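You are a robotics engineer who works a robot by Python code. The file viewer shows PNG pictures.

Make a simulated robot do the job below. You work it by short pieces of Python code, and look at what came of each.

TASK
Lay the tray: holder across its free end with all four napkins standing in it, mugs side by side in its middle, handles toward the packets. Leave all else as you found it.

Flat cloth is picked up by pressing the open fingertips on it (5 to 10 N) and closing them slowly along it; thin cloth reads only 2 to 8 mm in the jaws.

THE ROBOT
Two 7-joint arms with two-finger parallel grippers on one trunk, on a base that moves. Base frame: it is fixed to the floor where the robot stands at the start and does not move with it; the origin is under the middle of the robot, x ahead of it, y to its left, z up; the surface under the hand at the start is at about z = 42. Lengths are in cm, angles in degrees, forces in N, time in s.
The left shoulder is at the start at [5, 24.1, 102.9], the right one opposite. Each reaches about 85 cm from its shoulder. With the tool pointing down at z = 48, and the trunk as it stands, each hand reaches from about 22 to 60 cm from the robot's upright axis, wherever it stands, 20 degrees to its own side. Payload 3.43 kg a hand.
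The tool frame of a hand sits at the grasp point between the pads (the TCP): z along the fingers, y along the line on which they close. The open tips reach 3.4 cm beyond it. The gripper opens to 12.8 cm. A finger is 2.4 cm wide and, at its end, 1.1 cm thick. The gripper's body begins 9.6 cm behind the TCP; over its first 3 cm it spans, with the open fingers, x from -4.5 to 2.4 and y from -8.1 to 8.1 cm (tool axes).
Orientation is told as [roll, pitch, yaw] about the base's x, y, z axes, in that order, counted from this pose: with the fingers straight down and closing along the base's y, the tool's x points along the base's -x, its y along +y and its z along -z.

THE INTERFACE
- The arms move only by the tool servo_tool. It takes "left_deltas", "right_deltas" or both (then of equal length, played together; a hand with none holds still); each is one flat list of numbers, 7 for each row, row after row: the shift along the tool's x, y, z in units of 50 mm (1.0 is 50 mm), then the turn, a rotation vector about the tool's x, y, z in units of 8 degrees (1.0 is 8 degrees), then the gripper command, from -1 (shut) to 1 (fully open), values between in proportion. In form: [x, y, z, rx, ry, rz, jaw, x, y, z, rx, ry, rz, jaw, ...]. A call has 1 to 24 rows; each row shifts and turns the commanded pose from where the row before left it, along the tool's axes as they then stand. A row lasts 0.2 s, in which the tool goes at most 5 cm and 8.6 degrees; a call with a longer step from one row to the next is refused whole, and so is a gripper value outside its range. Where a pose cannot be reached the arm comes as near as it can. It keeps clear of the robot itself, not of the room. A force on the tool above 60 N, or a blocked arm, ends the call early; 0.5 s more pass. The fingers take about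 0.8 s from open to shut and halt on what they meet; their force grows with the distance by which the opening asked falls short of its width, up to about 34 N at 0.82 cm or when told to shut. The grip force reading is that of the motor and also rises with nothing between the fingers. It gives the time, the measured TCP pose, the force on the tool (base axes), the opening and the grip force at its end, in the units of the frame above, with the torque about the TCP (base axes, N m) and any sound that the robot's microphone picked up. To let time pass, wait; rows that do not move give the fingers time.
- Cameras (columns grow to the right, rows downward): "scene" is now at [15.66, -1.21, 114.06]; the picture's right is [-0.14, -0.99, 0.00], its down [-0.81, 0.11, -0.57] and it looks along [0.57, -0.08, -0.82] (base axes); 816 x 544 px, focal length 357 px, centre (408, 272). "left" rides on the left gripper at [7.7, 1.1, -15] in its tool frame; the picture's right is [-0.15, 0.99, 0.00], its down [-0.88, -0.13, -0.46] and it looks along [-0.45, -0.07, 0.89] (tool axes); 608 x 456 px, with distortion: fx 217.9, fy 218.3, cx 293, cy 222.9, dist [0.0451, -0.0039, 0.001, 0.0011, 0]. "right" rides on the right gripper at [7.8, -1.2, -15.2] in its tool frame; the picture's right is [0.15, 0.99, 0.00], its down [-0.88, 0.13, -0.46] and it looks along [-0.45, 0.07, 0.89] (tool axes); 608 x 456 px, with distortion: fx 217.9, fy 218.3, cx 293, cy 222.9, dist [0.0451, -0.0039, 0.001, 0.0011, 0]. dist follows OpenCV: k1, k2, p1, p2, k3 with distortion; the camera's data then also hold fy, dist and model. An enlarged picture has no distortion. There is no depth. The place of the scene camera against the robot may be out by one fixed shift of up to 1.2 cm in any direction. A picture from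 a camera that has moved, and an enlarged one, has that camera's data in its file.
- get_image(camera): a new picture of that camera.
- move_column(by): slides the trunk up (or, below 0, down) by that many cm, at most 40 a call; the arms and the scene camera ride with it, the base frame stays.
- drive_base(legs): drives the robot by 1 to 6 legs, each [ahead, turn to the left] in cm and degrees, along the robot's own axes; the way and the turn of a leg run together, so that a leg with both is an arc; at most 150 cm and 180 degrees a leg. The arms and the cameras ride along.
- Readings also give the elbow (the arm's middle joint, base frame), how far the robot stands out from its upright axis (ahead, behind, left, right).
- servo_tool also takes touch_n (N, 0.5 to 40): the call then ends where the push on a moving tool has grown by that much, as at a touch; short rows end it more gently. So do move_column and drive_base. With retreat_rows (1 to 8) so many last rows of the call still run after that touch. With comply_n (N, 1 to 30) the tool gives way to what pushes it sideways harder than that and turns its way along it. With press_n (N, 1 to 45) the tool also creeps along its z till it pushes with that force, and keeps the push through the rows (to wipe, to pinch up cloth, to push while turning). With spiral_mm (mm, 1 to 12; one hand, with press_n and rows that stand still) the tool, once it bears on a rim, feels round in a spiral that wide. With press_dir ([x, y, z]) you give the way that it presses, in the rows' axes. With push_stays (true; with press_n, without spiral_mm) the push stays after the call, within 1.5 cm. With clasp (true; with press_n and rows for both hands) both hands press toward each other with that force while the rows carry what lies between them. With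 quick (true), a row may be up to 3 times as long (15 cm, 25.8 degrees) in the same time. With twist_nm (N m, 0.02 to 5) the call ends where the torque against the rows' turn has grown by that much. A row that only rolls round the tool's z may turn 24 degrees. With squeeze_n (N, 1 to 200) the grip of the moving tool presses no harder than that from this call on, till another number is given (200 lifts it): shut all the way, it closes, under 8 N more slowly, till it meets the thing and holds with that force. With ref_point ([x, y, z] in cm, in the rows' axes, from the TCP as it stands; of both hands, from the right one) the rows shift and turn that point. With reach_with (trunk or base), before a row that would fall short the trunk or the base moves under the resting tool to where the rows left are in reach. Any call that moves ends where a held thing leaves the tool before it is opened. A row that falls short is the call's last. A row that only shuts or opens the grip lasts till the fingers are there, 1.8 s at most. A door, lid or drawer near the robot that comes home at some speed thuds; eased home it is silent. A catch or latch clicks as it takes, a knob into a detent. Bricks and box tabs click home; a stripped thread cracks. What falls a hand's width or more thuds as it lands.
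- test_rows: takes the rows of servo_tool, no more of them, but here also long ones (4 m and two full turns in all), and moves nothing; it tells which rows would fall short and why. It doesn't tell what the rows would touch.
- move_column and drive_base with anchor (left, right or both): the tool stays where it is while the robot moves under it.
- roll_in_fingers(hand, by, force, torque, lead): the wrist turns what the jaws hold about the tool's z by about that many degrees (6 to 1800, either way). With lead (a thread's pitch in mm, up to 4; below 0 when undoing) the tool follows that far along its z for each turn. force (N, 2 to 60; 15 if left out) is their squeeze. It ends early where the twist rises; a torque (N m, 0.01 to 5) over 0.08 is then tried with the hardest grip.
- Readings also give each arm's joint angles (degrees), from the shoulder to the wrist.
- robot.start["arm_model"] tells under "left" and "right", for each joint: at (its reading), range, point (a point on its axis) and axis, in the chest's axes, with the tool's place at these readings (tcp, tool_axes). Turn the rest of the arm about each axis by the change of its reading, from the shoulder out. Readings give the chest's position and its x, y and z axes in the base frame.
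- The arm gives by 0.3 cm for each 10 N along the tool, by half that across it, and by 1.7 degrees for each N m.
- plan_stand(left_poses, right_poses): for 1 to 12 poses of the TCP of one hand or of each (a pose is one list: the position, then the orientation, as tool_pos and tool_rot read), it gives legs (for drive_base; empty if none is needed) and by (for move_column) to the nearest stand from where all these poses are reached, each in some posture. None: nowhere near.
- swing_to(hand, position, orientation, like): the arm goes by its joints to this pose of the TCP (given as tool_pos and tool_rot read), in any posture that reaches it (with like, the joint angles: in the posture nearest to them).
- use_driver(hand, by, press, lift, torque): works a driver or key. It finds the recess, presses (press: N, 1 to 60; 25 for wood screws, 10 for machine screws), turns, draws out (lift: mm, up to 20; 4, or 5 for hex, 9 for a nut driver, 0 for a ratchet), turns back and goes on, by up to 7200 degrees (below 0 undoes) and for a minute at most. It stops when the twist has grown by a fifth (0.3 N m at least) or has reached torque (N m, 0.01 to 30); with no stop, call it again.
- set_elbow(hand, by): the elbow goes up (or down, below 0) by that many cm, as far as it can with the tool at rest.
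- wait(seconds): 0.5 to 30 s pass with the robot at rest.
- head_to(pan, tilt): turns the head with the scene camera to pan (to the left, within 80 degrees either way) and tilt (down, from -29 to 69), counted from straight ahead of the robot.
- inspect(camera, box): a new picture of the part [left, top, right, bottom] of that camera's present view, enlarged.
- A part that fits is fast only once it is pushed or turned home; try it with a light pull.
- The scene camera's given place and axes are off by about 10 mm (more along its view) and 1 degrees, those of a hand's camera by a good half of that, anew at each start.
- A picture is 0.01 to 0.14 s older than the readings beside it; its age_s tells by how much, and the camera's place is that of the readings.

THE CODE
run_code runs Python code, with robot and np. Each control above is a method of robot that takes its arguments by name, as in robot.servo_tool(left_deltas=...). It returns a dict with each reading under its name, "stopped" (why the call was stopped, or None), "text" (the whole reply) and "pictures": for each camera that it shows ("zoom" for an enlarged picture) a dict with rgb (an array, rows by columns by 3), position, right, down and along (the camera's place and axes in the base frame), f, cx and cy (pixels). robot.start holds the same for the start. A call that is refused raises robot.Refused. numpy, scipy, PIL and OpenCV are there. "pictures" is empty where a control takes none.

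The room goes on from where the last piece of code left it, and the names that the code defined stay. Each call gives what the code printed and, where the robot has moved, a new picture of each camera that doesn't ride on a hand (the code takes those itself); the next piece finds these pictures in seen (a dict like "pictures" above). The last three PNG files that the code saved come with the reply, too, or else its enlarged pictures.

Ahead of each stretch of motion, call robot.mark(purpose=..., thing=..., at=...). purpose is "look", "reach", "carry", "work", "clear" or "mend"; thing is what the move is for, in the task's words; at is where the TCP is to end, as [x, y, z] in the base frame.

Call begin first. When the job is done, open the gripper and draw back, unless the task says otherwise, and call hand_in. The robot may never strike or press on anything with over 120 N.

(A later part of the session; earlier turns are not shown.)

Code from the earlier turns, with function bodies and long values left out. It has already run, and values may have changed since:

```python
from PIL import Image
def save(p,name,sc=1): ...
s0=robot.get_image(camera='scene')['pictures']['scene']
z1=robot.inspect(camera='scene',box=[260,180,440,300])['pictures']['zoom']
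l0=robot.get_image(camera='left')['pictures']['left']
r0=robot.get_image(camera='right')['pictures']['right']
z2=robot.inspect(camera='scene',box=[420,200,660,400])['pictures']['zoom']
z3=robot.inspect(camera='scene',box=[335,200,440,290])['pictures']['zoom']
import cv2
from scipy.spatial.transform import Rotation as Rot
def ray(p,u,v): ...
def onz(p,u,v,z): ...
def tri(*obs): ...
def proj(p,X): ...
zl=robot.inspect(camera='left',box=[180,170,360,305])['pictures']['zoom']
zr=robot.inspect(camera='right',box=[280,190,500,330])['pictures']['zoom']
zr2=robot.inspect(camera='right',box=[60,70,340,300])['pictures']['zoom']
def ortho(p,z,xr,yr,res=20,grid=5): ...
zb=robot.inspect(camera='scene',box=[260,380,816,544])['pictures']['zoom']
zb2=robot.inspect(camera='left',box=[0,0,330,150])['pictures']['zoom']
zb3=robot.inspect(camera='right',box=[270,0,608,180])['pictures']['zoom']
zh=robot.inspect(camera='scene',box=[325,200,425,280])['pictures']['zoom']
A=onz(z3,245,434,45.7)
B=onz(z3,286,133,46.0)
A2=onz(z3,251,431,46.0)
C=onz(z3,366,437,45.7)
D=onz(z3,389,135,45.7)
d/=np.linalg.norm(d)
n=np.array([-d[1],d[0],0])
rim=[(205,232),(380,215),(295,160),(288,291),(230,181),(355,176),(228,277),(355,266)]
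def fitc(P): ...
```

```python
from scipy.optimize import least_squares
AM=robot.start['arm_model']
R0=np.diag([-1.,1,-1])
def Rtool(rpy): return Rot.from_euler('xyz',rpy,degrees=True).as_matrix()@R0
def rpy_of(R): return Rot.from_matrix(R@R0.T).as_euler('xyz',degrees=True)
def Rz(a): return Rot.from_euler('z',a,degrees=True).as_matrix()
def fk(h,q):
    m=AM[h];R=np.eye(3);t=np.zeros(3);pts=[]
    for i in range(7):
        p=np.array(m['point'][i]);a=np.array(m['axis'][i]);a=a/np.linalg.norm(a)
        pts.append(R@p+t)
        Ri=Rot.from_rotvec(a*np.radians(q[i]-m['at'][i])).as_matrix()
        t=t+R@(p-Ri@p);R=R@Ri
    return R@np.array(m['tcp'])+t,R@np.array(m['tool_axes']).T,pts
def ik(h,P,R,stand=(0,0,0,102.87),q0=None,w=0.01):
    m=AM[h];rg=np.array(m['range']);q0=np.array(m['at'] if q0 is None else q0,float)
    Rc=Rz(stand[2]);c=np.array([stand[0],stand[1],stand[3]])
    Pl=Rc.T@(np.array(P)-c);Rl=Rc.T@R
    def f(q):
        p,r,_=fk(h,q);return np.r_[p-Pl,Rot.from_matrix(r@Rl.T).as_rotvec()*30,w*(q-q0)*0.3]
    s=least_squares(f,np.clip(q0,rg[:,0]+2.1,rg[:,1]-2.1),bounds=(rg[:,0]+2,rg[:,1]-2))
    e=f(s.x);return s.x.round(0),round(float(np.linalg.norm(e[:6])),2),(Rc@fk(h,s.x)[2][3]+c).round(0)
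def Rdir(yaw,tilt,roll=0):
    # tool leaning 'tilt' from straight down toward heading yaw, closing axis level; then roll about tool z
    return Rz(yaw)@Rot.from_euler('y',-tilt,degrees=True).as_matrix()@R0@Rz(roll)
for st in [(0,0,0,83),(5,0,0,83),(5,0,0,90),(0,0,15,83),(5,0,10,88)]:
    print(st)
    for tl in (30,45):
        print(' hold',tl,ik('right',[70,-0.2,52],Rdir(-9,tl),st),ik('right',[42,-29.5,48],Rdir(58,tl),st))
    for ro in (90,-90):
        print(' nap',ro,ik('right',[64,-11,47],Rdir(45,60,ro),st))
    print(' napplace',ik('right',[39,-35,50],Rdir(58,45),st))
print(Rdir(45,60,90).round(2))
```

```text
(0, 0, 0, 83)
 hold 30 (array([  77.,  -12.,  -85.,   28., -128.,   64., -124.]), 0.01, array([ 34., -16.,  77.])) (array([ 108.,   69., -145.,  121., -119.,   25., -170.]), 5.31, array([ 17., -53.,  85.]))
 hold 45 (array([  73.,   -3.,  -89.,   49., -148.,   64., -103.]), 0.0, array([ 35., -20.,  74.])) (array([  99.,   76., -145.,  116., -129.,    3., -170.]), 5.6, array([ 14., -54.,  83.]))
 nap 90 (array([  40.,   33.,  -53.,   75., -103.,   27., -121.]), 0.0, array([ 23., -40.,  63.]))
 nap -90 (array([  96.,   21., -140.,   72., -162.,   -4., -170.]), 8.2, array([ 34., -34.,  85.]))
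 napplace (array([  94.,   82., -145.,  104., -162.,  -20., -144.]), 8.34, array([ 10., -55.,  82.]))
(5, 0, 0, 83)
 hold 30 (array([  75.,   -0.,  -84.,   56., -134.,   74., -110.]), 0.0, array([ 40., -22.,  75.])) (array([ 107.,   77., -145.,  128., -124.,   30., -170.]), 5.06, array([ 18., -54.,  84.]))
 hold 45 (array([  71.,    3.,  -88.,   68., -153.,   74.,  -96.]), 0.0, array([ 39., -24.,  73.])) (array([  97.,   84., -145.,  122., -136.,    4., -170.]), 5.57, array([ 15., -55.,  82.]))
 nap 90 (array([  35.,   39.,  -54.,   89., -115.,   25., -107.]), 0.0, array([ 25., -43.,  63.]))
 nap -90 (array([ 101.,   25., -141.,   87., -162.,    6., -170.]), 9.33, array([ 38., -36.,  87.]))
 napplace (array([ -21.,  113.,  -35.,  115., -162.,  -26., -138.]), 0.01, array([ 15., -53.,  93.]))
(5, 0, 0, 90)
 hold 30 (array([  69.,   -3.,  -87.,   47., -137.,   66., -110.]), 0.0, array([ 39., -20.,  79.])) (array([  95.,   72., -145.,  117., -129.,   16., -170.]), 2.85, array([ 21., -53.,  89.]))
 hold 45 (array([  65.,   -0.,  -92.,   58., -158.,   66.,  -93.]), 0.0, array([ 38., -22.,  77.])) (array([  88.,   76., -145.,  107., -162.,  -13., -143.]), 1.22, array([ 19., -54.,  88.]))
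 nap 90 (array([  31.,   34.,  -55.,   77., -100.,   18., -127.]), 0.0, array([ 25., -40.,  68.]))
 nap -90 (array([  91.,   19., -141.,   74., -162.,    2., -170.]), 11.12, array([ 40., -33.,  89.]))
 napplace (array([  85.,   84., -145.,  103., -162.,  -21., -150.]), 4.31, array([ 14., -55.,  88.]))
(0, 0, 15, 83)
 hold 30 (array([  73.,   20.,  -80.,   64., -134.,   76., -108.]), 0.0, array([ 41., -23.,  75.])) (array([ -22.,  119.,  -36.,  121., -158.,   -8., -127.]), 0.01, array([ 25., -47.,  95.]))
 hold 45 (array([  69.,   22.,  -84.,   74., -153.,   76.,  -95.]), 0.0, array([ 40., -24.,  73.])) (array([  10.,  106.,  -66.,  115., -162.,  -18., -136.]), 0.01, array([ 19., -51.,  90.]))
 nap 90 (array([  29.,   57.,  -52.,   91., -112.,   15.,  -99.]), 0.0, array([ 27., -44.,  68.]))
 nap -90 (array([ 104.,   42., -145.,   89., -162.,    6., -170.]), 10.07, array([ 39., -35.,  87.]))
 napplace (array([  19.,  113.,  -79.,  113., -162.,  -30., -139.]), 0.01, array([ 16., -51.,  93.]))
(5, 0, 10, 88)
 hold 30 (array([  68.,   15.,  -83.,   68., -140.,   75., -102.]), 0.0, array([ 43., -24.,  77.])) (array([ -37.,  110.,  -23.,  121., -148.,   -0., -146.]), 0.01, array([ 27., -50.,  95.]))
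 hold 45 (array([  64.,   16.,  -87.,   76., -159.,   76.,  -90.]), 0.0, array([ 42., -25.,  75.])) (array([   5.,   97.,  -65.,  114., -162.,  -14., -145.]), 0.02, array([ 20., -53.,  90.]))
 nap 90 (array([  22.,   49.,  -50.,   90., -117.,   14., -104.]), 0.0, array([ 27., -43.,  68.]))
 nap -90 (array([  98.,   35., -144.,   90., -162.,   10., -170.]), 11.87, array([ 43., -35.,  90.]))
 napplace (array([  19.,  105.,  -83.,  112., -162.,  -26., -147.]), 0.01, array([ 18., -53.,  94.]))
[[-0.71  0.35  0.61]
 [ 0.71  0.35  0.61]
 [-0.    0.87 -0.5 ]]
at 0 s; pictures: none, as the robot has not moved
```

```python
kn0=[robot.inspect(camera='scene',box=[270,440,540,544])['pictures']['zoom'],robot.get_image(camera='left')['pictures']['left'],robot.get_image(camera='right')['pictures']['right']]
robot.mark(purpose='reach',thing='holder',at=[69,0,52])
r=robot.move_column(by=-6)
print(r['text'])
s1=robot.get_image(camera='scene')['pictures']['scene'];l1=robot.get_image(camera='left')['pictures']['left'];r1=robot.get_image(camera='right')['pictures']['right']
save(l1,'l1.png',2);save(r1,'r1.png',2);save(s1,'s1.png',2)
```

```text
t: 1.3
left_tool_pos: [41.88, 13.47, 63.56]
left_tool_rot: [0.0, 0.0, 0.0]
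left_ft_force: [0.5, 0.7, 0.7]
left_torque: [0.0, 0.02, 0.02]
left_opening: 12.81
left_gripper_force: 0.0
left_joint angles: [40.6, 24.0, -46.1, 106.6, 48.8, -114.6, 55.3]
left_elbow: [24.92, 35.29, 76.01]
right_tool_pos: [41.47, -15.01, 59.7]
right_tool_rot: [0.0, 0.1, 0.0]
right_ft_force: [0.7, -0.4, -0.3]
right_torque: [0.0, 0.04, 0.0]
right_opening: 12.8
right_gripper_force: 0.0
right_joint angles: [60.4, 37.7, -78.5, 105.9, -114.2, 89.3, -114.1]
right_elbow: [27.47, -41.72, 84.52]
trunk travel left (down, up): [-14.0, 26.1]
robot x, y, heading: [0.13, 0.39, 0.2]
stands out: [46.7, 28.0, 42.3, 47.9]
chest position: [0.08, 0.01, 96.81]
chest axes: [[1.0, 0.0, 0.0001], [0.0, 1.0, 0.0], [-0.0001, 0.0, 1.0]]
head pan, tilt: [-8.0, 55.2]
at 1 s; pictures: scene, l1.png, r1.png, s1.png
```

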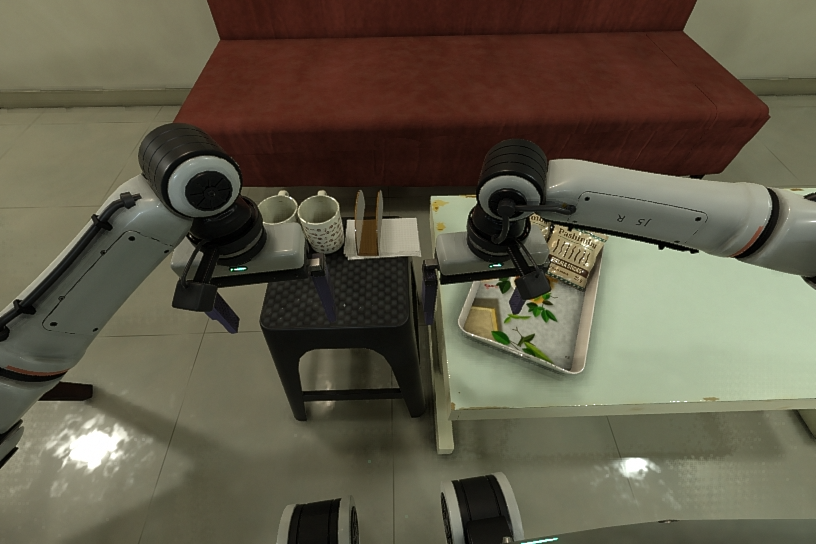

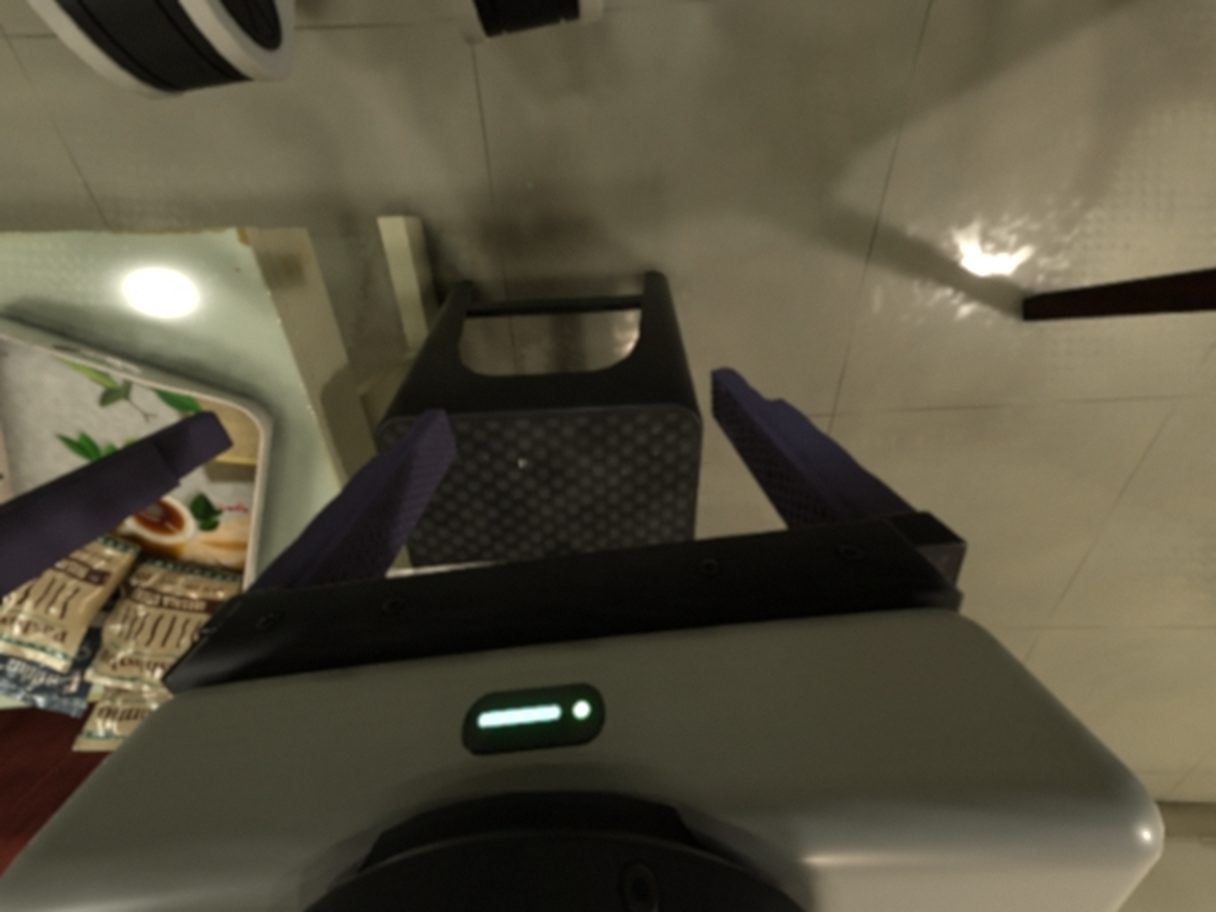

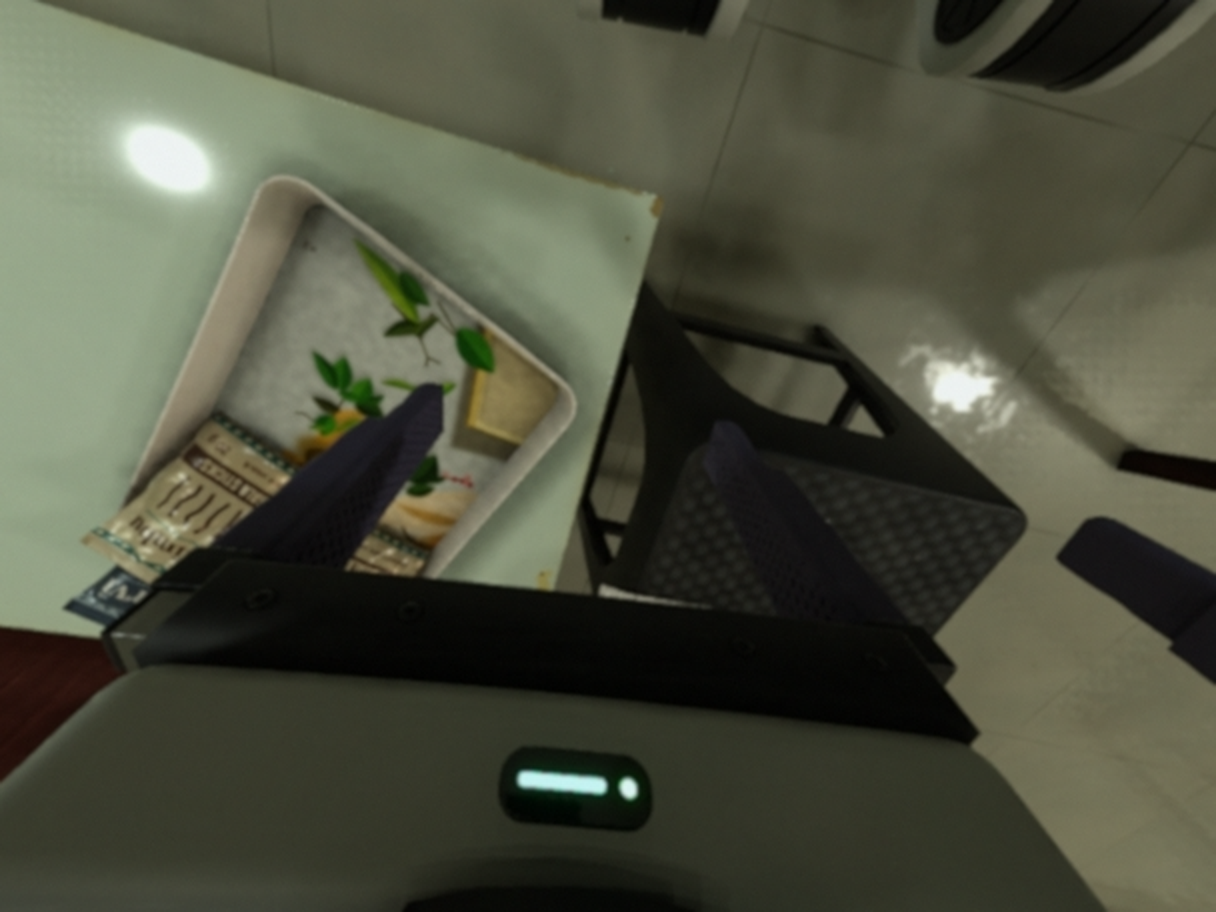

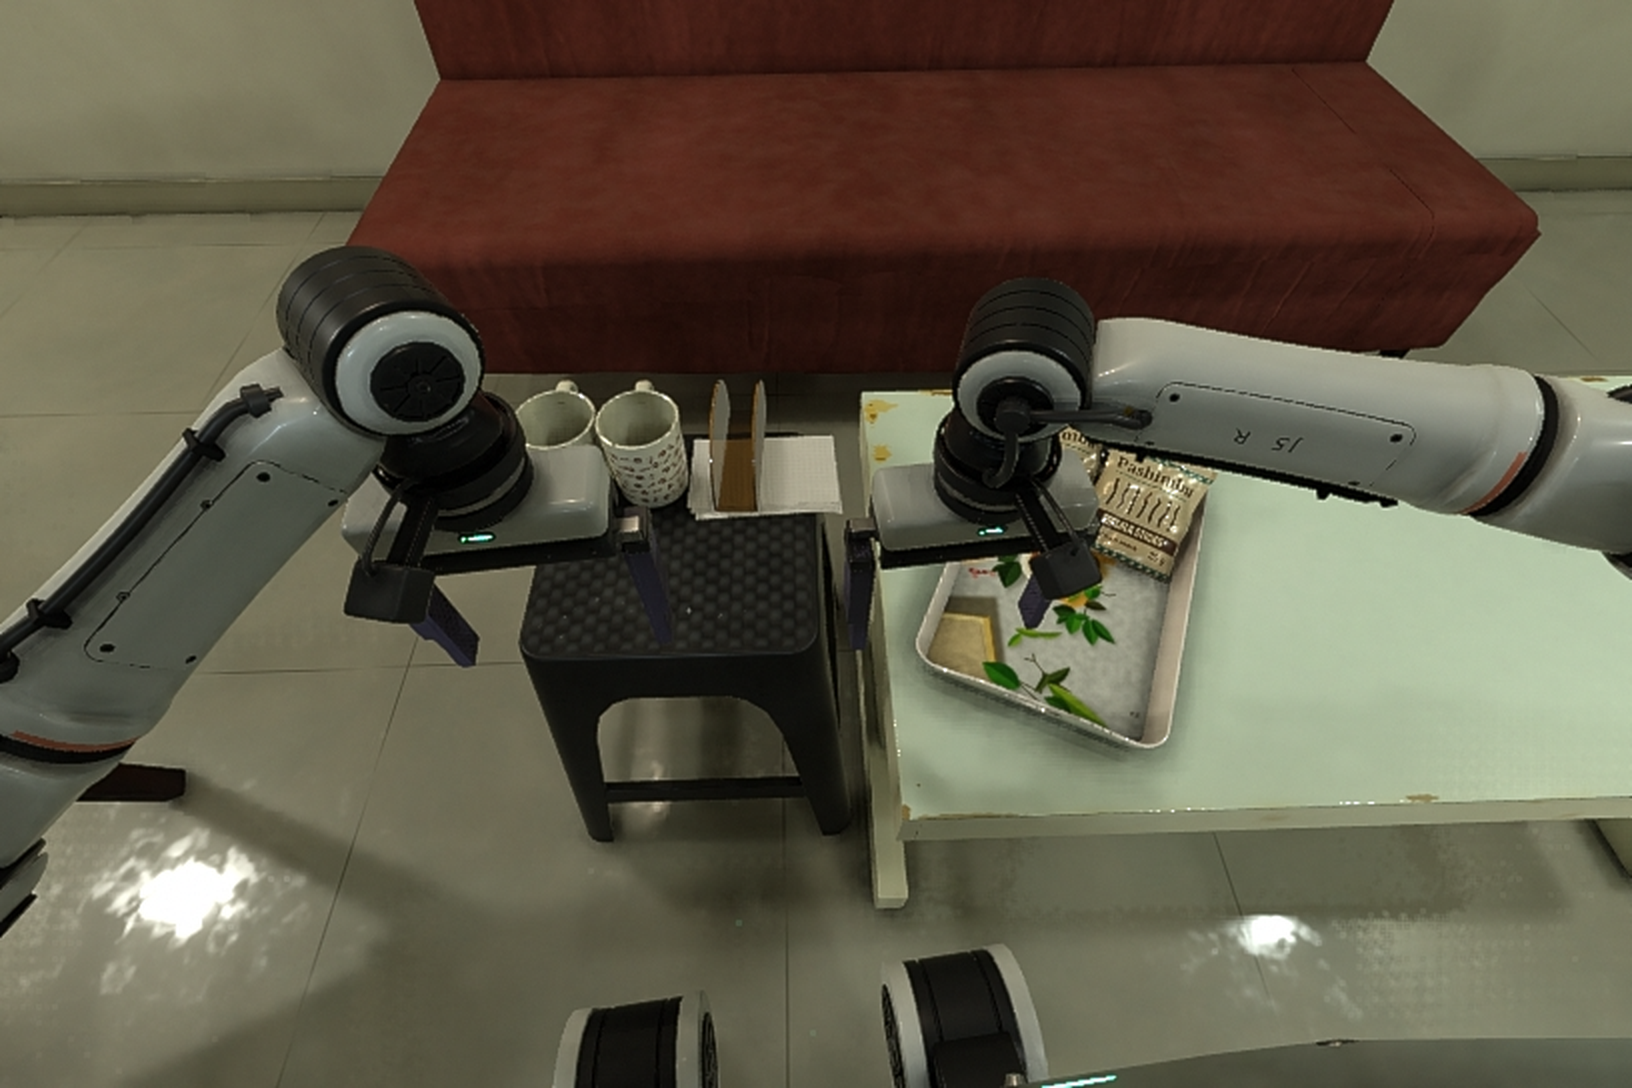

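```python
print(tri((s1,474,477),(l1,105,44),(r1,328,16)))
print(tri((s1,318,501),(l1,265,16),(r1,515,43)))
z4=robot.inspect(camera='scene',box=[250,180,430,300])['pictures']['zoom'];save(z4,'z4.png')
z5=robot.inspect(camera='scene',box=[430,260,640,420])['pictures']['zoom'];save(z5,'z5.png')
zr5=robot.inspect(camera='right',box=[60,70,340,280])['pictures']['zoom'];save(zr5,'zr5.png')
zl5=robot.inspect(camera='left',box=[0,100,240,300])['pictures']['zoom']
```

```text
(array([ 21.08, -13.52,  33.43]), [0.87, 0.34, 0.82])
(array([21.33, 12.99, 35.26]), [1.14, 1.04, 0.37])
at 1 s; pictures: z4.png, z5.png, zr5.png
```

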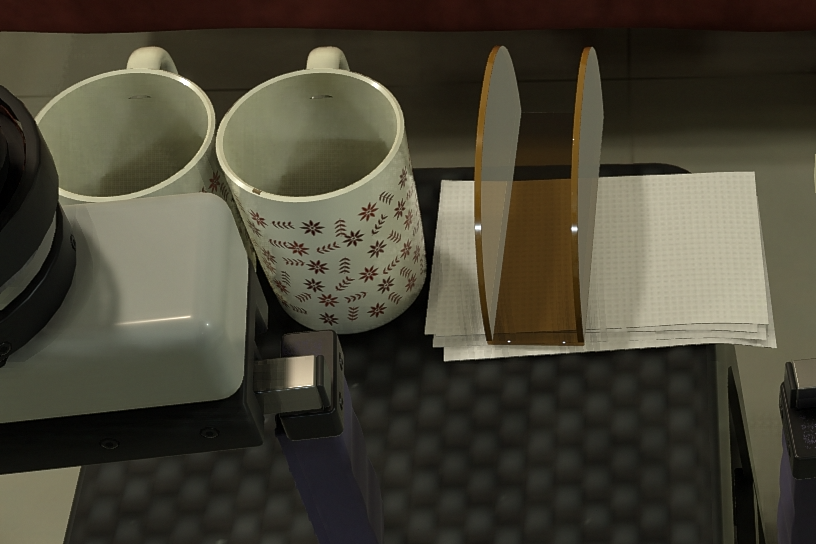

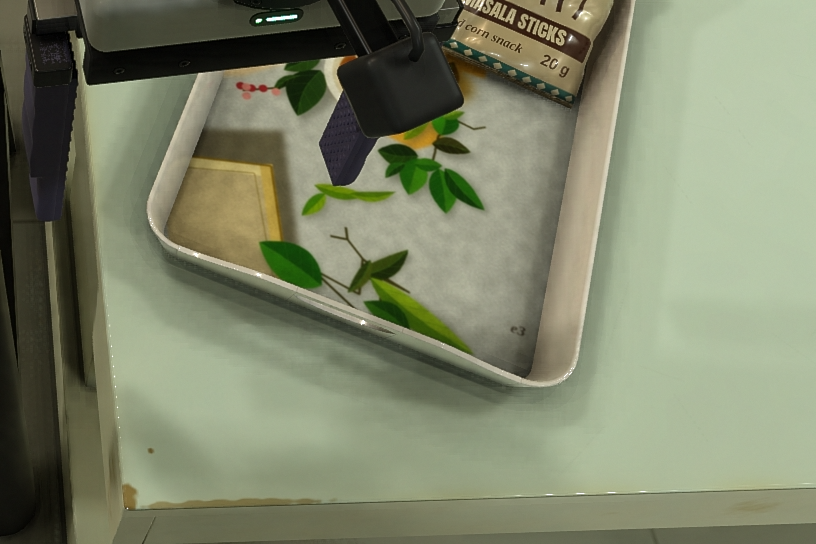

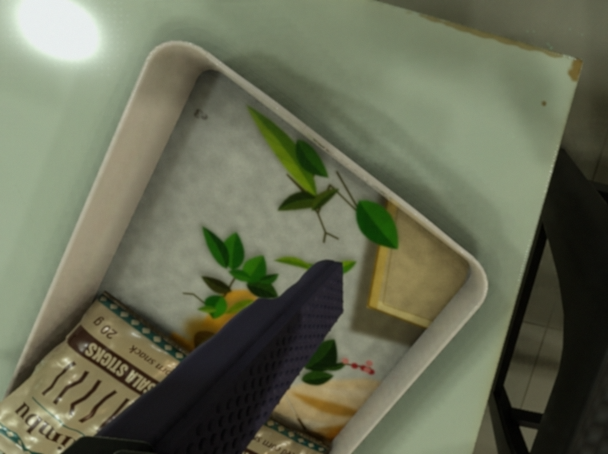

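```python
def mark(p,pts,col=(0,255,255),r=3):
    im=p['rgb'].astype(np.uint8).copy()
    for u,v in proj(p,pts): cv2.circle(im,(int(round(u-0.5)),int(round(v-0.5))),r,col,1)
    return im
def pose(r,h): return np.array(r[h+'_tool_pos'],float),Rtool(r[h+'_tool_rot'])
def tips(r,h):
    P,R=pose(r,h);w=r[h+'_opening']/2
    return [P+R@np.array([x,s*(w+dy),3.4]) for s in (1,-1) for x in (-1.2,0,1.2) for dy in (0,1.1)]
rA=r
za=robot.inspect(camera='scene',box=[200,270,350,370])['pictures']['zoom']
zb=robot.inspect(camera='scene',box=[400,260,550,360])['pictures']['zoom']
zc=robot.inspect(camera='left',box=[180,140,420,320])['pictures']['zoom']
zd=robot.inspect(camera='right',box=[170,140,410,320])['pictures']['zoom']
Image.fromarray(np.vstack([mark(za,tips(r,'left')),mark(zb,tips(r,'right'))])).save('a.png')
Image.fromarray(np.vstack([mark(zc,tips(r,'left')),mark(zd,tips(r,'right'))])).resize((1216,1824)).save('b.png')
```

```text
at 1 s; pictures: a.png, b.png
```

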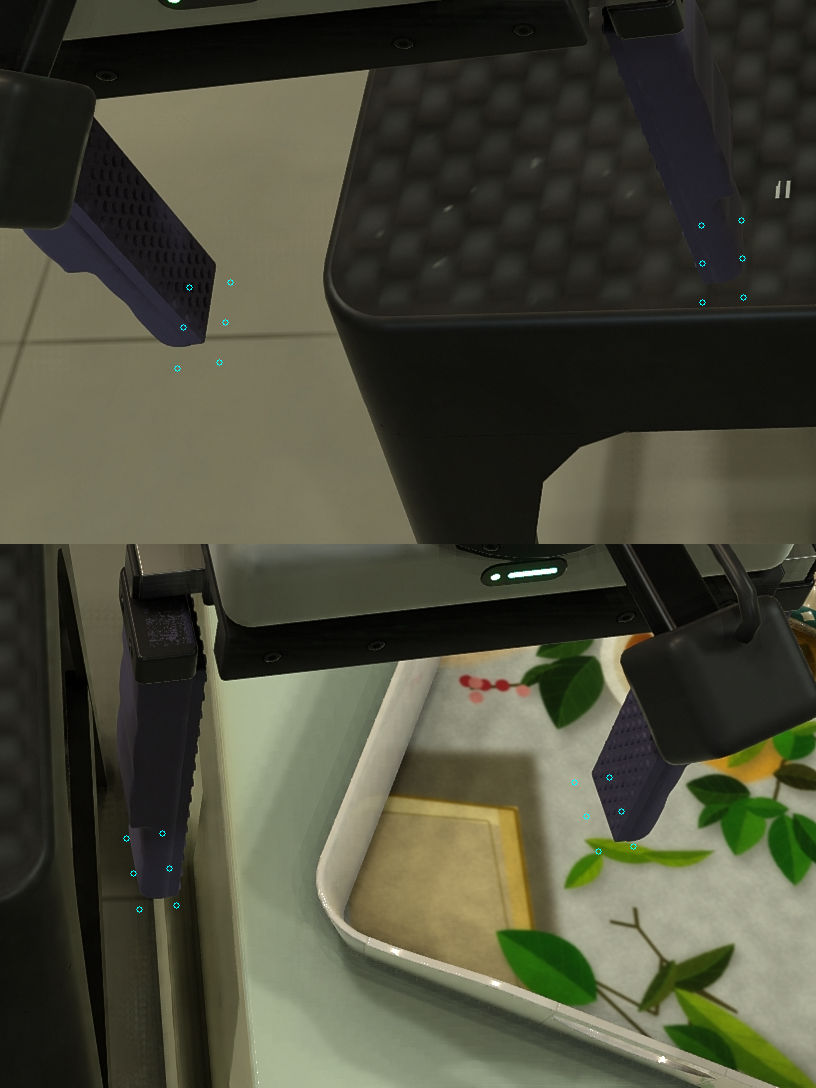

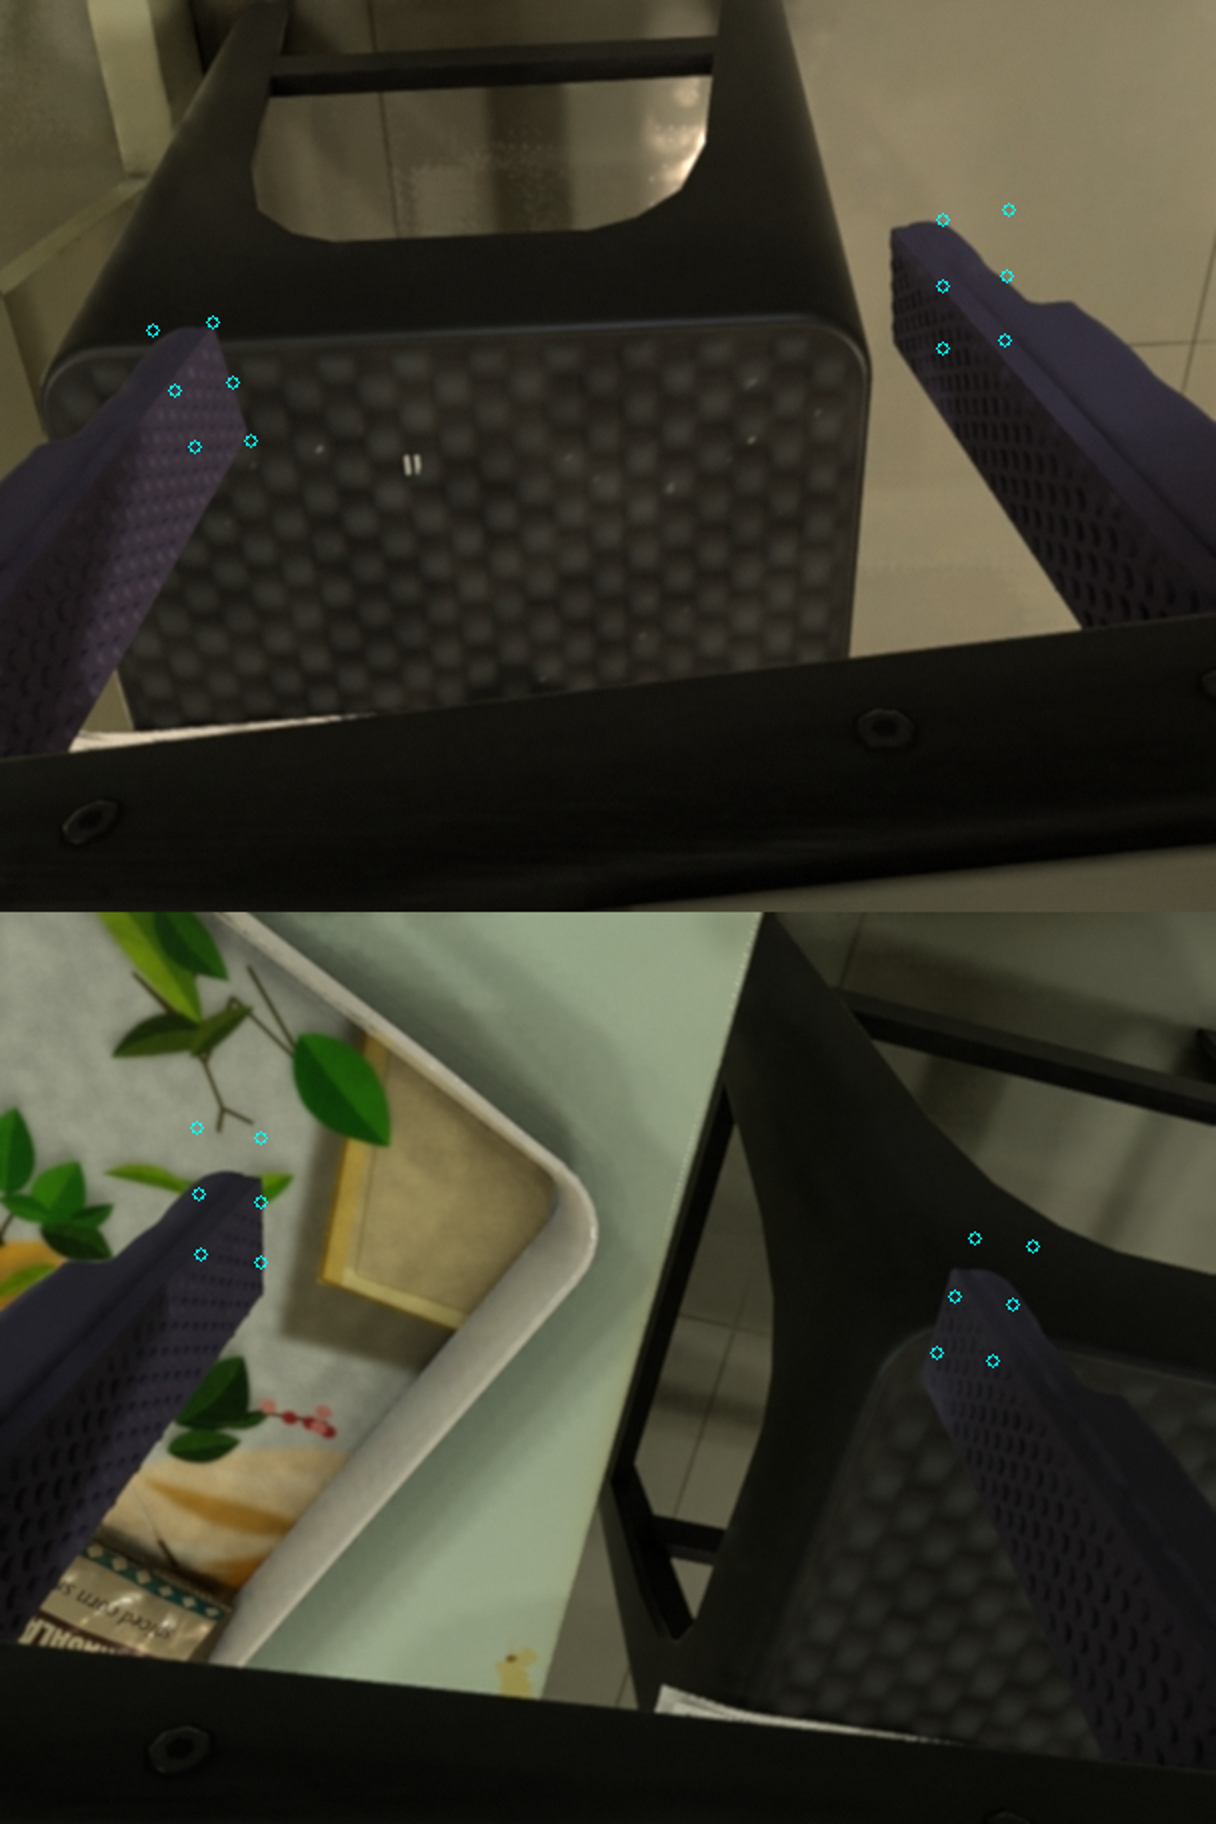

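```python
OFF={'scene':np.zeros(6),'left':np.zeros(6),'right':np.zeros(6)}
def cor(p,cam,off=None):
    o=OFF[cam] if off is None else off
    M=np.stack([p['right'],p['down'],p['along']],1).astype(float)
    q=dict(p);q['position']=np.array(p['position'])+M@o[:3]
    M2=M@Rot.from_rotvec(np.radians(o[3:])).as_matrix()
    q['right'],q['down'],q['along']=M2.T
    return q
def wpx(p): # weight: sigma in this picture's pixels
    return 0.5*p['f']/(356.7 if p['rgb'].shape[1]==816 else 217.9)+0.5
OBS={}
def ob(name,*L):
    OBS.setdefault(name,[]).extend(L)
S,Lc,Rc_='scene','left','right'
ob('fork',(S,z5,347,238),(Rc_,zr5,326,234),(S,z2,326,388),(Rc_,zr2,346,195))
ob('e3',(S,z5,518,330),(Rc_,zr5,200,114),(S,z2,453,458),(Rc_,zr2,249,101))
ob('frame',(S,z5,272,166),(Rc_,zr5,369,307),(S,z2,271,331),(Rc_,zr2,379,258),(Lc,l0,125,218.5))
ob('berry',(S,z5,239,86),(Rc_,zr5,372,371),(S,z2,247,270),(Rc_,zr2,381,306),(Lc,l0,141.5,240.5),(Lc,l1,123.5,255))
ob('leaf1',(S,z5,484,209),(Rc_,zr5,203,226),(S,z2,428,366),(Rc_,zr2,249,190))
ob('leaf2',(S,z5,260,242),(Rc_,zr5,398,248),(S,z2,261,391),(Rc_,zr2,402,206))
ob('dot',(S,z5,151,451),(Rc_,zr5,544,103),(Rc_,zr2,517,92),(Lc,l0,139.5,132.5),(Lc,l1,118.5,135.5))
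ob('nR',(S,z3,607,438),(S,z4,776,347),(Rc_,zr,57,262),(Rc_,zd,331,387.5))
ob('nL1',(S,z3,191,456),(S,z4,444,361),(Lc,zl,302,309),(Rc_,zr,266,299))
ob('nL2',(S,z3,177,439),(S,z4,433,348),(Lc,zl,312,319),(Rc_,zr,268,309))
ob('nL3',(S,z3,166,422),(S,z4,425,334),(Lc,zl,319,327),(Rc_,zr,271,319))
ob('hNR',(S,z3,366,437),(S,z4,584,346),(Lc,zl,203,323),(Rc_,zr,179,292))
ob('hNL',(S,z3,245,434),(S,z4,488,344),(Lc,zl,270,322),(Rc_,zr,237,306))
ob('tile',(S,s0,214,340.5),(Lc,l0,409.5,202),(S,s1,205.5,333),(Lc,l1,417,207))
# tool-fixed points: (cam,pic,u,v,(P,R),kind,sx,sy,opening)
PL,PR=pose(rA,'left'),pose(rA,'right')
TOBS=[(S,za,216,265,PL,'tip',-1,1,12.8),(S,za,205,343,PL,'tip',1,1,12.8),(S,za,708,281,PL,'tip',1,-1,12.8),
(S,zb,592,229,PR,'tip',-1,-1,12.8),(S,zb,615,297,PR,'tip',1,-1,12.8),(S,zb,177,353,PR,'tip',1,1,12.8),
(Lc,zc,106.5,164,PL,'tip',1,-1,12.8),(Lc,zc,123.5,218.5,PL,'tip',-1,-1,12.8),(Lc,zc,445.5,115,PL,'tip',1,1,12.8),(Lc,zc,446.5,170,PL,'tip',-1,1,12.8),
(Rc_,zd,130.5,133.5,PR,'tip',1,-1,12.8),(Rc_,zd,131.5,190.5,PR,'tip',-1,-1,12.8),(Rc_,zd,475.5,179,PR,'tip',1,1,12.8),(Rc_,zd,461,232,PR,'tip',-1,1,12.8),
(Lc,l1,133,311,PL,'so',1,-1,0),(Lc,zc,45,410.5,PL,'si',1,-1,0),(Lc,zc,442.5,364,PL,'si',1,1,0),(Lc,l1,425,276,PL,'so',1,1,0),
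(Rc_,r1,130,299.5,PR,'so',1,-1,0),(Rc_,zd,90,418,PR,'si',1,-1,0),(Rc_,r1,372,323.5,PR,'si',1,1,0),(Rc_,r1,437.5,331,PR,'so',1,1,0),
(S,za,106,76,PL,'si',1,1,0),(S,za,403,43,PL,'si',1,-1,0),(S,za,523,30,PL,'so',1,-1,0),
(S,zb,273,113,PR,'so',1,1,0),(S,zb,376,101,PR,'si',1,1,0),(S,zb,626,73,PR,'si',1,-1,0)]
def bundle(verbose=True):
    names=list(OBS);X0=[tri(*[(cor(p,c),u,v) for c,p,u,v in OBS[n]])[0] for n in names]
    x0=np.r_[OFF[S],OFF[Lc],OFF[Rc_],[1.15,0,3.4,2.4,3,-9,5.5],np.ravel(X0)]
    def f(x,lab=None):
        off={S:x[:6],Lc:x[6:12],Rc_:x[12:18]};g=x[18:25];X=x[25:].reshape(-1,3);e=[]
        for n,P in zip(names,X):
            for c,p,u,v in OBS[n]:
                e.append((proj(cor(p,c,off[c]),P)[0]-(u,v))/wpx(p))
                if lab is not None: lab.append((n,c,e[-1].round(1)))
        for c,p,u,v,(P,R),k,sx,sy,w in TOBS:
            t={'tip':[sx*g[0],sy*(w/2+g[1]),g[2]],'si':[g[3],sy*g[4],g[5]],'so':[g[3],sy*g[6],g[5]]}[k]
            e.append((proj(cor(p,c,off[c]),P+R@np.array(t))[0]-(u,v))/wpx(p)/1.3)
            if lab is not None: lab.append((k,c,e[-1].round(1)))
        pr=np.r_[x[:3]/0.8,x[3:6]/0.7,x[6:9]/0.4,x[9:12]/0.4,x[12:15]/0.4,x[15:18]/0.4,(g[2]-3.4)/0.15,g[1]/0.2,X[names.index('tile')][2]/0.3]
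        return np.r_[np.ravel(e),pr]
    s=least_squares(f,x0,loss='soft_l1');x=s.x
    OFF[S],OFF[Lc],OFF[Rc_]=x[:6],x[6:12],x[12:18]
    PT=dict(zip(names,x[25:].reshape(-1,3)))
    if verbose:
        for k in OFF: print(k,OFF[k].round(2))
        print('g',x[18:25].round(2))
        for n in names: print(n,PT[n].round(2))
        lab=[];f(x,lab);print([l for l in lab if abs(l[2]).max()>1.3], 'rms',np.sqrt(np.mean([l[2]**2 for l in lab])))
    return PT
PT=bundle()
```

```text
scene [ 0.21  0.65  0.91  0.14 -0.38 -0.38]
left [ 0.46  0.21 -1.67  0.36  0.03  0.34]
right [ 0.34 -0.38 -0.93  0.52 -0.31  0.15]
g [  1.16   0.12   3.46   2.37   2.94 -10.5    5.35]
fork [ 43.68 -26.78  42.23]
e3 [ 36.98 -34.58  42.26]
frame [ 48.73 -23.54  42.8 ]
berry [ 54.77 -23.27  42.13]
leaf1 [ 44.38 -35.32  42.32]
leaf2 [ 43.9  -21.61  42.59]
dot [ 33.24 -12.98  41.87]
nR [ 62.1  -10.29  45.19]
nL1 [62.72  5.48 45.97]
nL2 [63.66  5.98 45.89]
nL3 [64.32  6.33 46.14]
hNR [62.56 -1.17 46.31]
hNL [63.14  3.32 46.45]
tile [ 7.437e+01  5.803e+01 -1.000e-02]
[('frame', 'right', array([-0.4, -2.6]))] rms 0.4107919181288746
at 1 s; pictures: none, as the robot has not moved
```

```python
c4=cor(z4,S);c3=cor(z3,S);c1=cor(z1,S);c5=cor(z5,S);cr5=cor(zr5,Rc_)
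print('holder', onz(c3,251,431,46.5),onz(c3,286,133,46.5),onz(c3,366,437,46.3),onz(c3,389,135,46.3))
print('holder', onz(c4,493,340,46.5),onz(c4,521,112,46.5),onz(c4,584,346,46.3),onz(c4,603,113,46.3))
print('glints',tri((c3,234,291),(c4,478,228)),tri((c3,355,292),(c4,574,229)))
rim4=[(217,143),(405,122),(312,69),(310,202),(243,92),(378,84),(245,191),(380,175)]
rim4b=[(36,118),(75,82),(135,68),(190,82),(215,120),(195,167),(150,192),(95,202)]
for z in (54,55,56): print(z,fitc([onz(c1,u,v,z) for u,v in rim]),fitc([onz(c4,u,v,z) for u,v in rim4]),fitc([onz(c4,u,v,z) for u,v in rim4b]))
print('foot',fitc([onz(c4,u,v,45.5) for u,v in [(280,305),(305,326),(345,334),(385,325),(415,302),(426,275)]]))
print('handles',onz(c4,326,48,54),onz(c4,146,48,54))
print('stool edge',onz(c4,727,348,45.0),onz(c4,727,540,45.0),onz(c4,715,348,45.5))
print('nap',[onz(c4,u,v,z).round(1) for u,v,z in [(776,347,45.2),(767,324,45.7),(755,172,45.7),(441,180,46.1),(425,334,46.1)]])
a=ortho(c5,42.3,(30,66),(-50,-10),20);b=ortho(cr5,42.3,(30,66),(-50,-10),20)
Image.fromarray(np.hstack([a,b])).save('o2.png')
print('rim NL',tri((c5,149,215),(cr5,486,285)),'NR',tri((c5,560,383),(cr5,172,42)))
```

```text
holder [63.23332152  3.13550869 46.5       ] [78.23847972  0.84469832 46.5       ] [62.533052   -1.13368828 46.3       ] [77.74945062 -3.40803689 46.3       ]
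holder [63.28280578  3.07853958 46.5       ] [78.24066903  0.84583796 46.5       ] [62.5198051  -1.14897894 46.3       ] [77.8063413  -3.42634756 46.3       ]
glints (array([66.88,  3.14, 50.4 ]), [0.0, 0.0]) (array([66.34, -1.29, 50.28]), [0.02, 0.02])
54 (array([70.25, 10.12]), np.float64(4.26), np.float64(0.08)) (array([70.36, 10.17]), np.float64(4.28), np.float64(0.07)) (array([71.53, 18.75]), np.float64(4.25), np.float64(0.06))
55 (array([69.32,  9.92]), np.float64(4.19), np.float64(0.08)) (array([69.33,  9.95]), np.float64(4.2), np.float64(0.07)) (array([70.47, 18.37]), np.float64(4.17), np.float64(0.06))
56 (array([68.4 ,  9.73]), np.float64(4.12), np.float64(0.08)) (array([68.29,  9.73]), np.float64(4.11), np.float64(0.07)) (array([69.42, 17.99]), np.float64(4.09), np.float64(0.06))
foot (array([69.06,  9.89]), np.float64(3.72), np.float64(0.03))
handles [75.96627094  9.49935912 54.        ] [77.0924899 17.9924246 54.       ]
stool edge [62.50282106 -7.96379863 45.        ] [51.88273498 -6.53461239 45.        ] [62.1992751  -7.34249194 45.5       ]
nap [array([ 62.1, -10.3,  45.2]), array([ 63.2, -10. ,  45.7]), array([ 73.1, -10.9,  45.7]), array([74.3,  5.2, 46.1]), array([64.4,  6.3, 46.1])]
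rim NL (array([ 44.87, -15.03,  45.44]), [0.24, 0.24]) NR (array([ 33.09, -34.27,  44.78]), [0.05, 0.05])
at 1 s; pictures: o2.png
```

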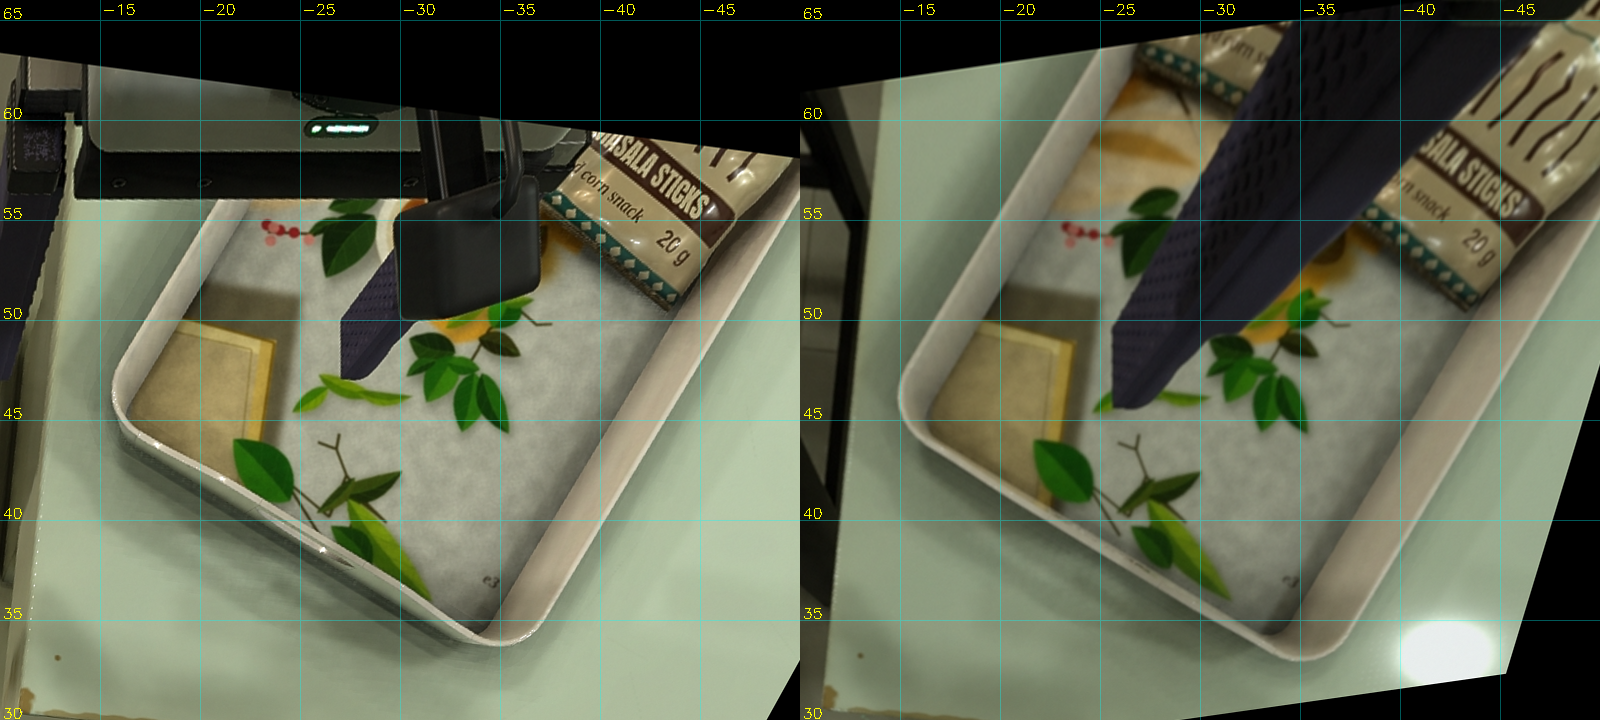

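```python
from scipy.spatial.transform import Slerp
from scipy.interpolate import PchipInterpolator
ST={'r':r}
def jaw(w): return float(np.clip(w/12.8*2-1,-1,1))
def rows_from(P0,R0_,seq):
    out=[];P,R=P0,R0_
    for Pn,Rn,j in seq:
        out+=list(R.T@(np.array(Pn)-P)/5)+list(np.degrees(Rot.from_matrix(R.T@Rn).as_rotvec())/8)+[j]
        P,R=np.array(Pn,float),Rn
    return [float(x) for x in out]
def path(keys,vmax=4.2,wmax=7.8,n=None,ease=True,Rf=None):
    # keys: rows of [x,y,z,yaw,tilt,roll,opening]; smooth curve through them, timed by its length
    K=np.array(keys,float);Rf=Rf or (lambda k:Rdir(*k[3:6]))
    d=[max(np.linalg.norm(K[i+1,:3]-K[i,:3])/vmax,np.abs(K[i+1,3:6]-K[i,3:6]).max()/wmax,0.3) for i in range(len(K)-1)]
    s=np.r_[0,np.cumsum(d)];f=PchipInterpolator(s,K);ss=np.linspace(0,s[-1],300);Q=f(ss)
    Rs=Rot.from_matrix([Rf(k) for k in Q])
    c=np.maximum(np.linalg.norm(np.diff(Q[:,:3],axis=0),axis=1)/vmax,np.degrees((Rs[:-1].inv()*Rs[1:]).magnitude())/wmax)+1e-4
    c=np.r_[0,np.cumsum(c)]
    if n is None: n=int(np.ceil(c[-1]+(1.6 if ease else 0)))
    n=max(n,1);w=np.ones(n)
    if ease and n>=4: w[0]=0.5;w[-1]=0.35;w[-2]=0.75;w[1]=0.85
    t=np.cumsum(w)/w.sum()*c[-1]
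    return [(k[:3],Rf(k),jaw(k[6])) for k in f(np.interp(t,c,ss))]
def test(h,seq,start=None):
    P,R=start or pose(ST['r'],h)
    return robot.test_rows(**{h+'_deltas':rows_from(P,R,seq)})['text']
def K2s(keys): return [(np.array(k[:3],float),Rdir(*k[3:6]),jaw(k[6])) for k in keys]
av=np.array([np.cos(np.radians(-31)),np.sin(np.radians(-31)),0]);uv=np.array([-av[1],av[0],0]);ez=np.array([0,0,1.])
def T(a,u,z): return a*av+u*uv+z*ez
for ro in (180,-180):
    keys=[[41.5,-15,59.7,0,0,0,12.8],[50,-10,64,-3,15,ro/3,10],[58,-4,64,-6,30,ro*2/3,8],[63,1,61,-8.5,42,ro,6.2],[68.3,0.3,54,-8.5,42,ro,6.2]]
    print(ro,test('right',K2s(keys)))
    q=None
    for k in keys:
        q,e,el=ik('right',k[:3],Rdir(*k[3:6]),(0,0,0,86),q);print(q,e,el)
```

```text
180 every row is in reach
[  70.   39.  -72.  111. -102.  101. -111.] 0.0 [ 29. -42.  78.]
[  71.   26.  -65.  102. -119.  104.  -51.] 0.0 [ 32. -36.  78.]
[  65.   10.  -61.   89. -146.  101.    4.] 0.0 [ 33. -28.  74.]
[  64.    1.  -67.   74. -162.   88.   69.] 0.0 [ 33. -23.  73.]
[  64.   -4.  -70.   52. -162.   70.   67.] 0.0 [ 33. -20.  73.]
-180 right hand would fall short: row 3, 4, 5 (row 3: joint 3, 7 at its end (1 is at the shoulder); short by 5.4 cm and 31.0 degrees; another posture of the arm reaches the last pose; with reach_with the robot looks for a place from which the rows are in reach)
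[  70.   39.  -72.  111. -102.  101. -111.] 0.0 [ 29. -42.  78.]
[  82.   29.  -79.  102. -110.   95. -167.] 0.0 [ 33. -37.  82.]
[ 128.   -4. -145.  104. -112.   38. -170.] 6.88 [ 30. -21. 104.]
[ 138.  -21. -145.  118. -139.   45. -170.] 20.0 [ 25. -12. 106.]
[ 105.   -3. -145.   92. -162.   44. -170.] 24.52 [ 35. -21.  92.]
at 1 s; pictures: scene
```

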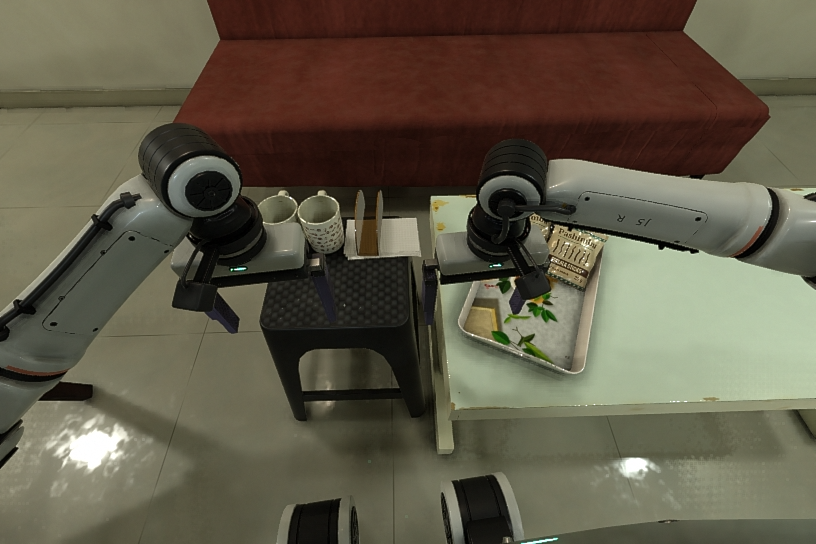

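```python
def show(r,hs=('left','right')):
    print('t',r['t'],'stopped',r['stopped'],'chest',r['chest position'],'base',r['robot x, y, heading'])
    for h in hs: print(h,r[h+'_tool_pos'],r[h+'_tool_rot'],'F',r[h+'_ft_force'],'T',r[h+'_torque'],'open',r[h+'_opening'],'grip',r[h+'_gripper_force'],'q',r[h+'_joint angles'])
    ex=[l for l in r['text'].split('\n') if not l.startswith(('t:','left_','right_','trunk','robot x','stands','chest','head'))]
    if ex: print(ex)
def go(check=True,**kw):
    hs=[h for h in ('left','right') if h in kw];seqs={h:kw.pop(h) for h in hs}
    d={h+'_deltas':rows_from(*pose(ST['r'],h),seqs[h]) for h in hs}
    if check:
        t=robot.test_rows(**d)['text']
        if 'every row is in reach' not in t: print('NOT RUN:',t);return None
    r=robot.servo_tool(**d,**kw);ST['r']=r;show(r,hs);return r
def key(h,yaw,tilt,roll,w=None):
    r=ST['r'];return list(r[h+'_tool_pos'])+[yaw,tilt,roll,r[h+'_opening'] if w is None else w]
def pic(c): return robot.get_image(camera=c)['pictures'][c]
def zoom(c,box): return robot.inspect(camera=c,box=[int(b) for b in box])['pictures']['zoom']
robot.mark(purpose='reach',thing='holder',at=[68.5,0.3,54])
ST['r']=robot.move_column(by=-6);show(ST['r'])
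sr=path([key('right',0,0,0),[48,-11,60.5,-3,13,55,10.5],[56,-4.5,63,-6,29,120,8],[62.6,1.15,60.5,-8.5,42,180,6.4]],n=24,ease=False)
sl=path([key('left',0,0,0),[40,29,62,0,8,0,12.8]],n=12);sl=sl+[sl[-1]]*12
r=go(left=sl,right=sr)
if r:
    r2=pic('right');s2=pic('scene');rB=r;save(r2,'r2.png',2)
```

```text
t 2.6 stopped None chest [-0.0, -0.0, 90.87] base [0.13, 0.39, 0.2]
left [41.92, 13.48, 57.7] [0.0, 0.1, 0.0] F [-0.7, -0.5, 0.2] T [-0.01, -0.01, 0.0] open 12.81 grip 0.0 q [40.7, 24.0, -46.1, 106.6, 48.8, -114.7, 55.3]
right [41.45, -14.93, 53.69] [0.0, 0.1, 0.0] F [-0.7, -0.5, 0.4] T [0.0, -0.03, 0.03] open 12.8 grip 0.0 q [60.4, 37.7, -78.6, 105.8, -114.2, 89.2, -114.1]
t 8.0 stopped None chest [-0.08, -0.02, 90.83] base [0.13, 0.39, 0.2]
left [39.97, 28.95, 61.93] [0.0, -8.1, -0.2] F [-0.4, -0.1, -0.4] T [-0.02, 0.02, 0.0] open 12.81 grip 0.1 q [43.7, 62.6, -47.4, 123.3, 67.0, -95.1, 50.4]
right [62.32, 1.22, 60.46] [-0.3, 42.2, 171.5] F [-0.3, -0.6, 0.2] T [-0.01, -0.02, 0.01] open 6.42 grip 0.1 q [72.1, 3.0, -88.8, 71.8, -149.3, 77.7, 84.6]
["left joints allow a turn about the tool's z of: [220.0, -130.0]", "right joints allow a turn about the tool's z of: [100.0, -280.0]"]
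at 8 s; pictures: scene, r2.png
```

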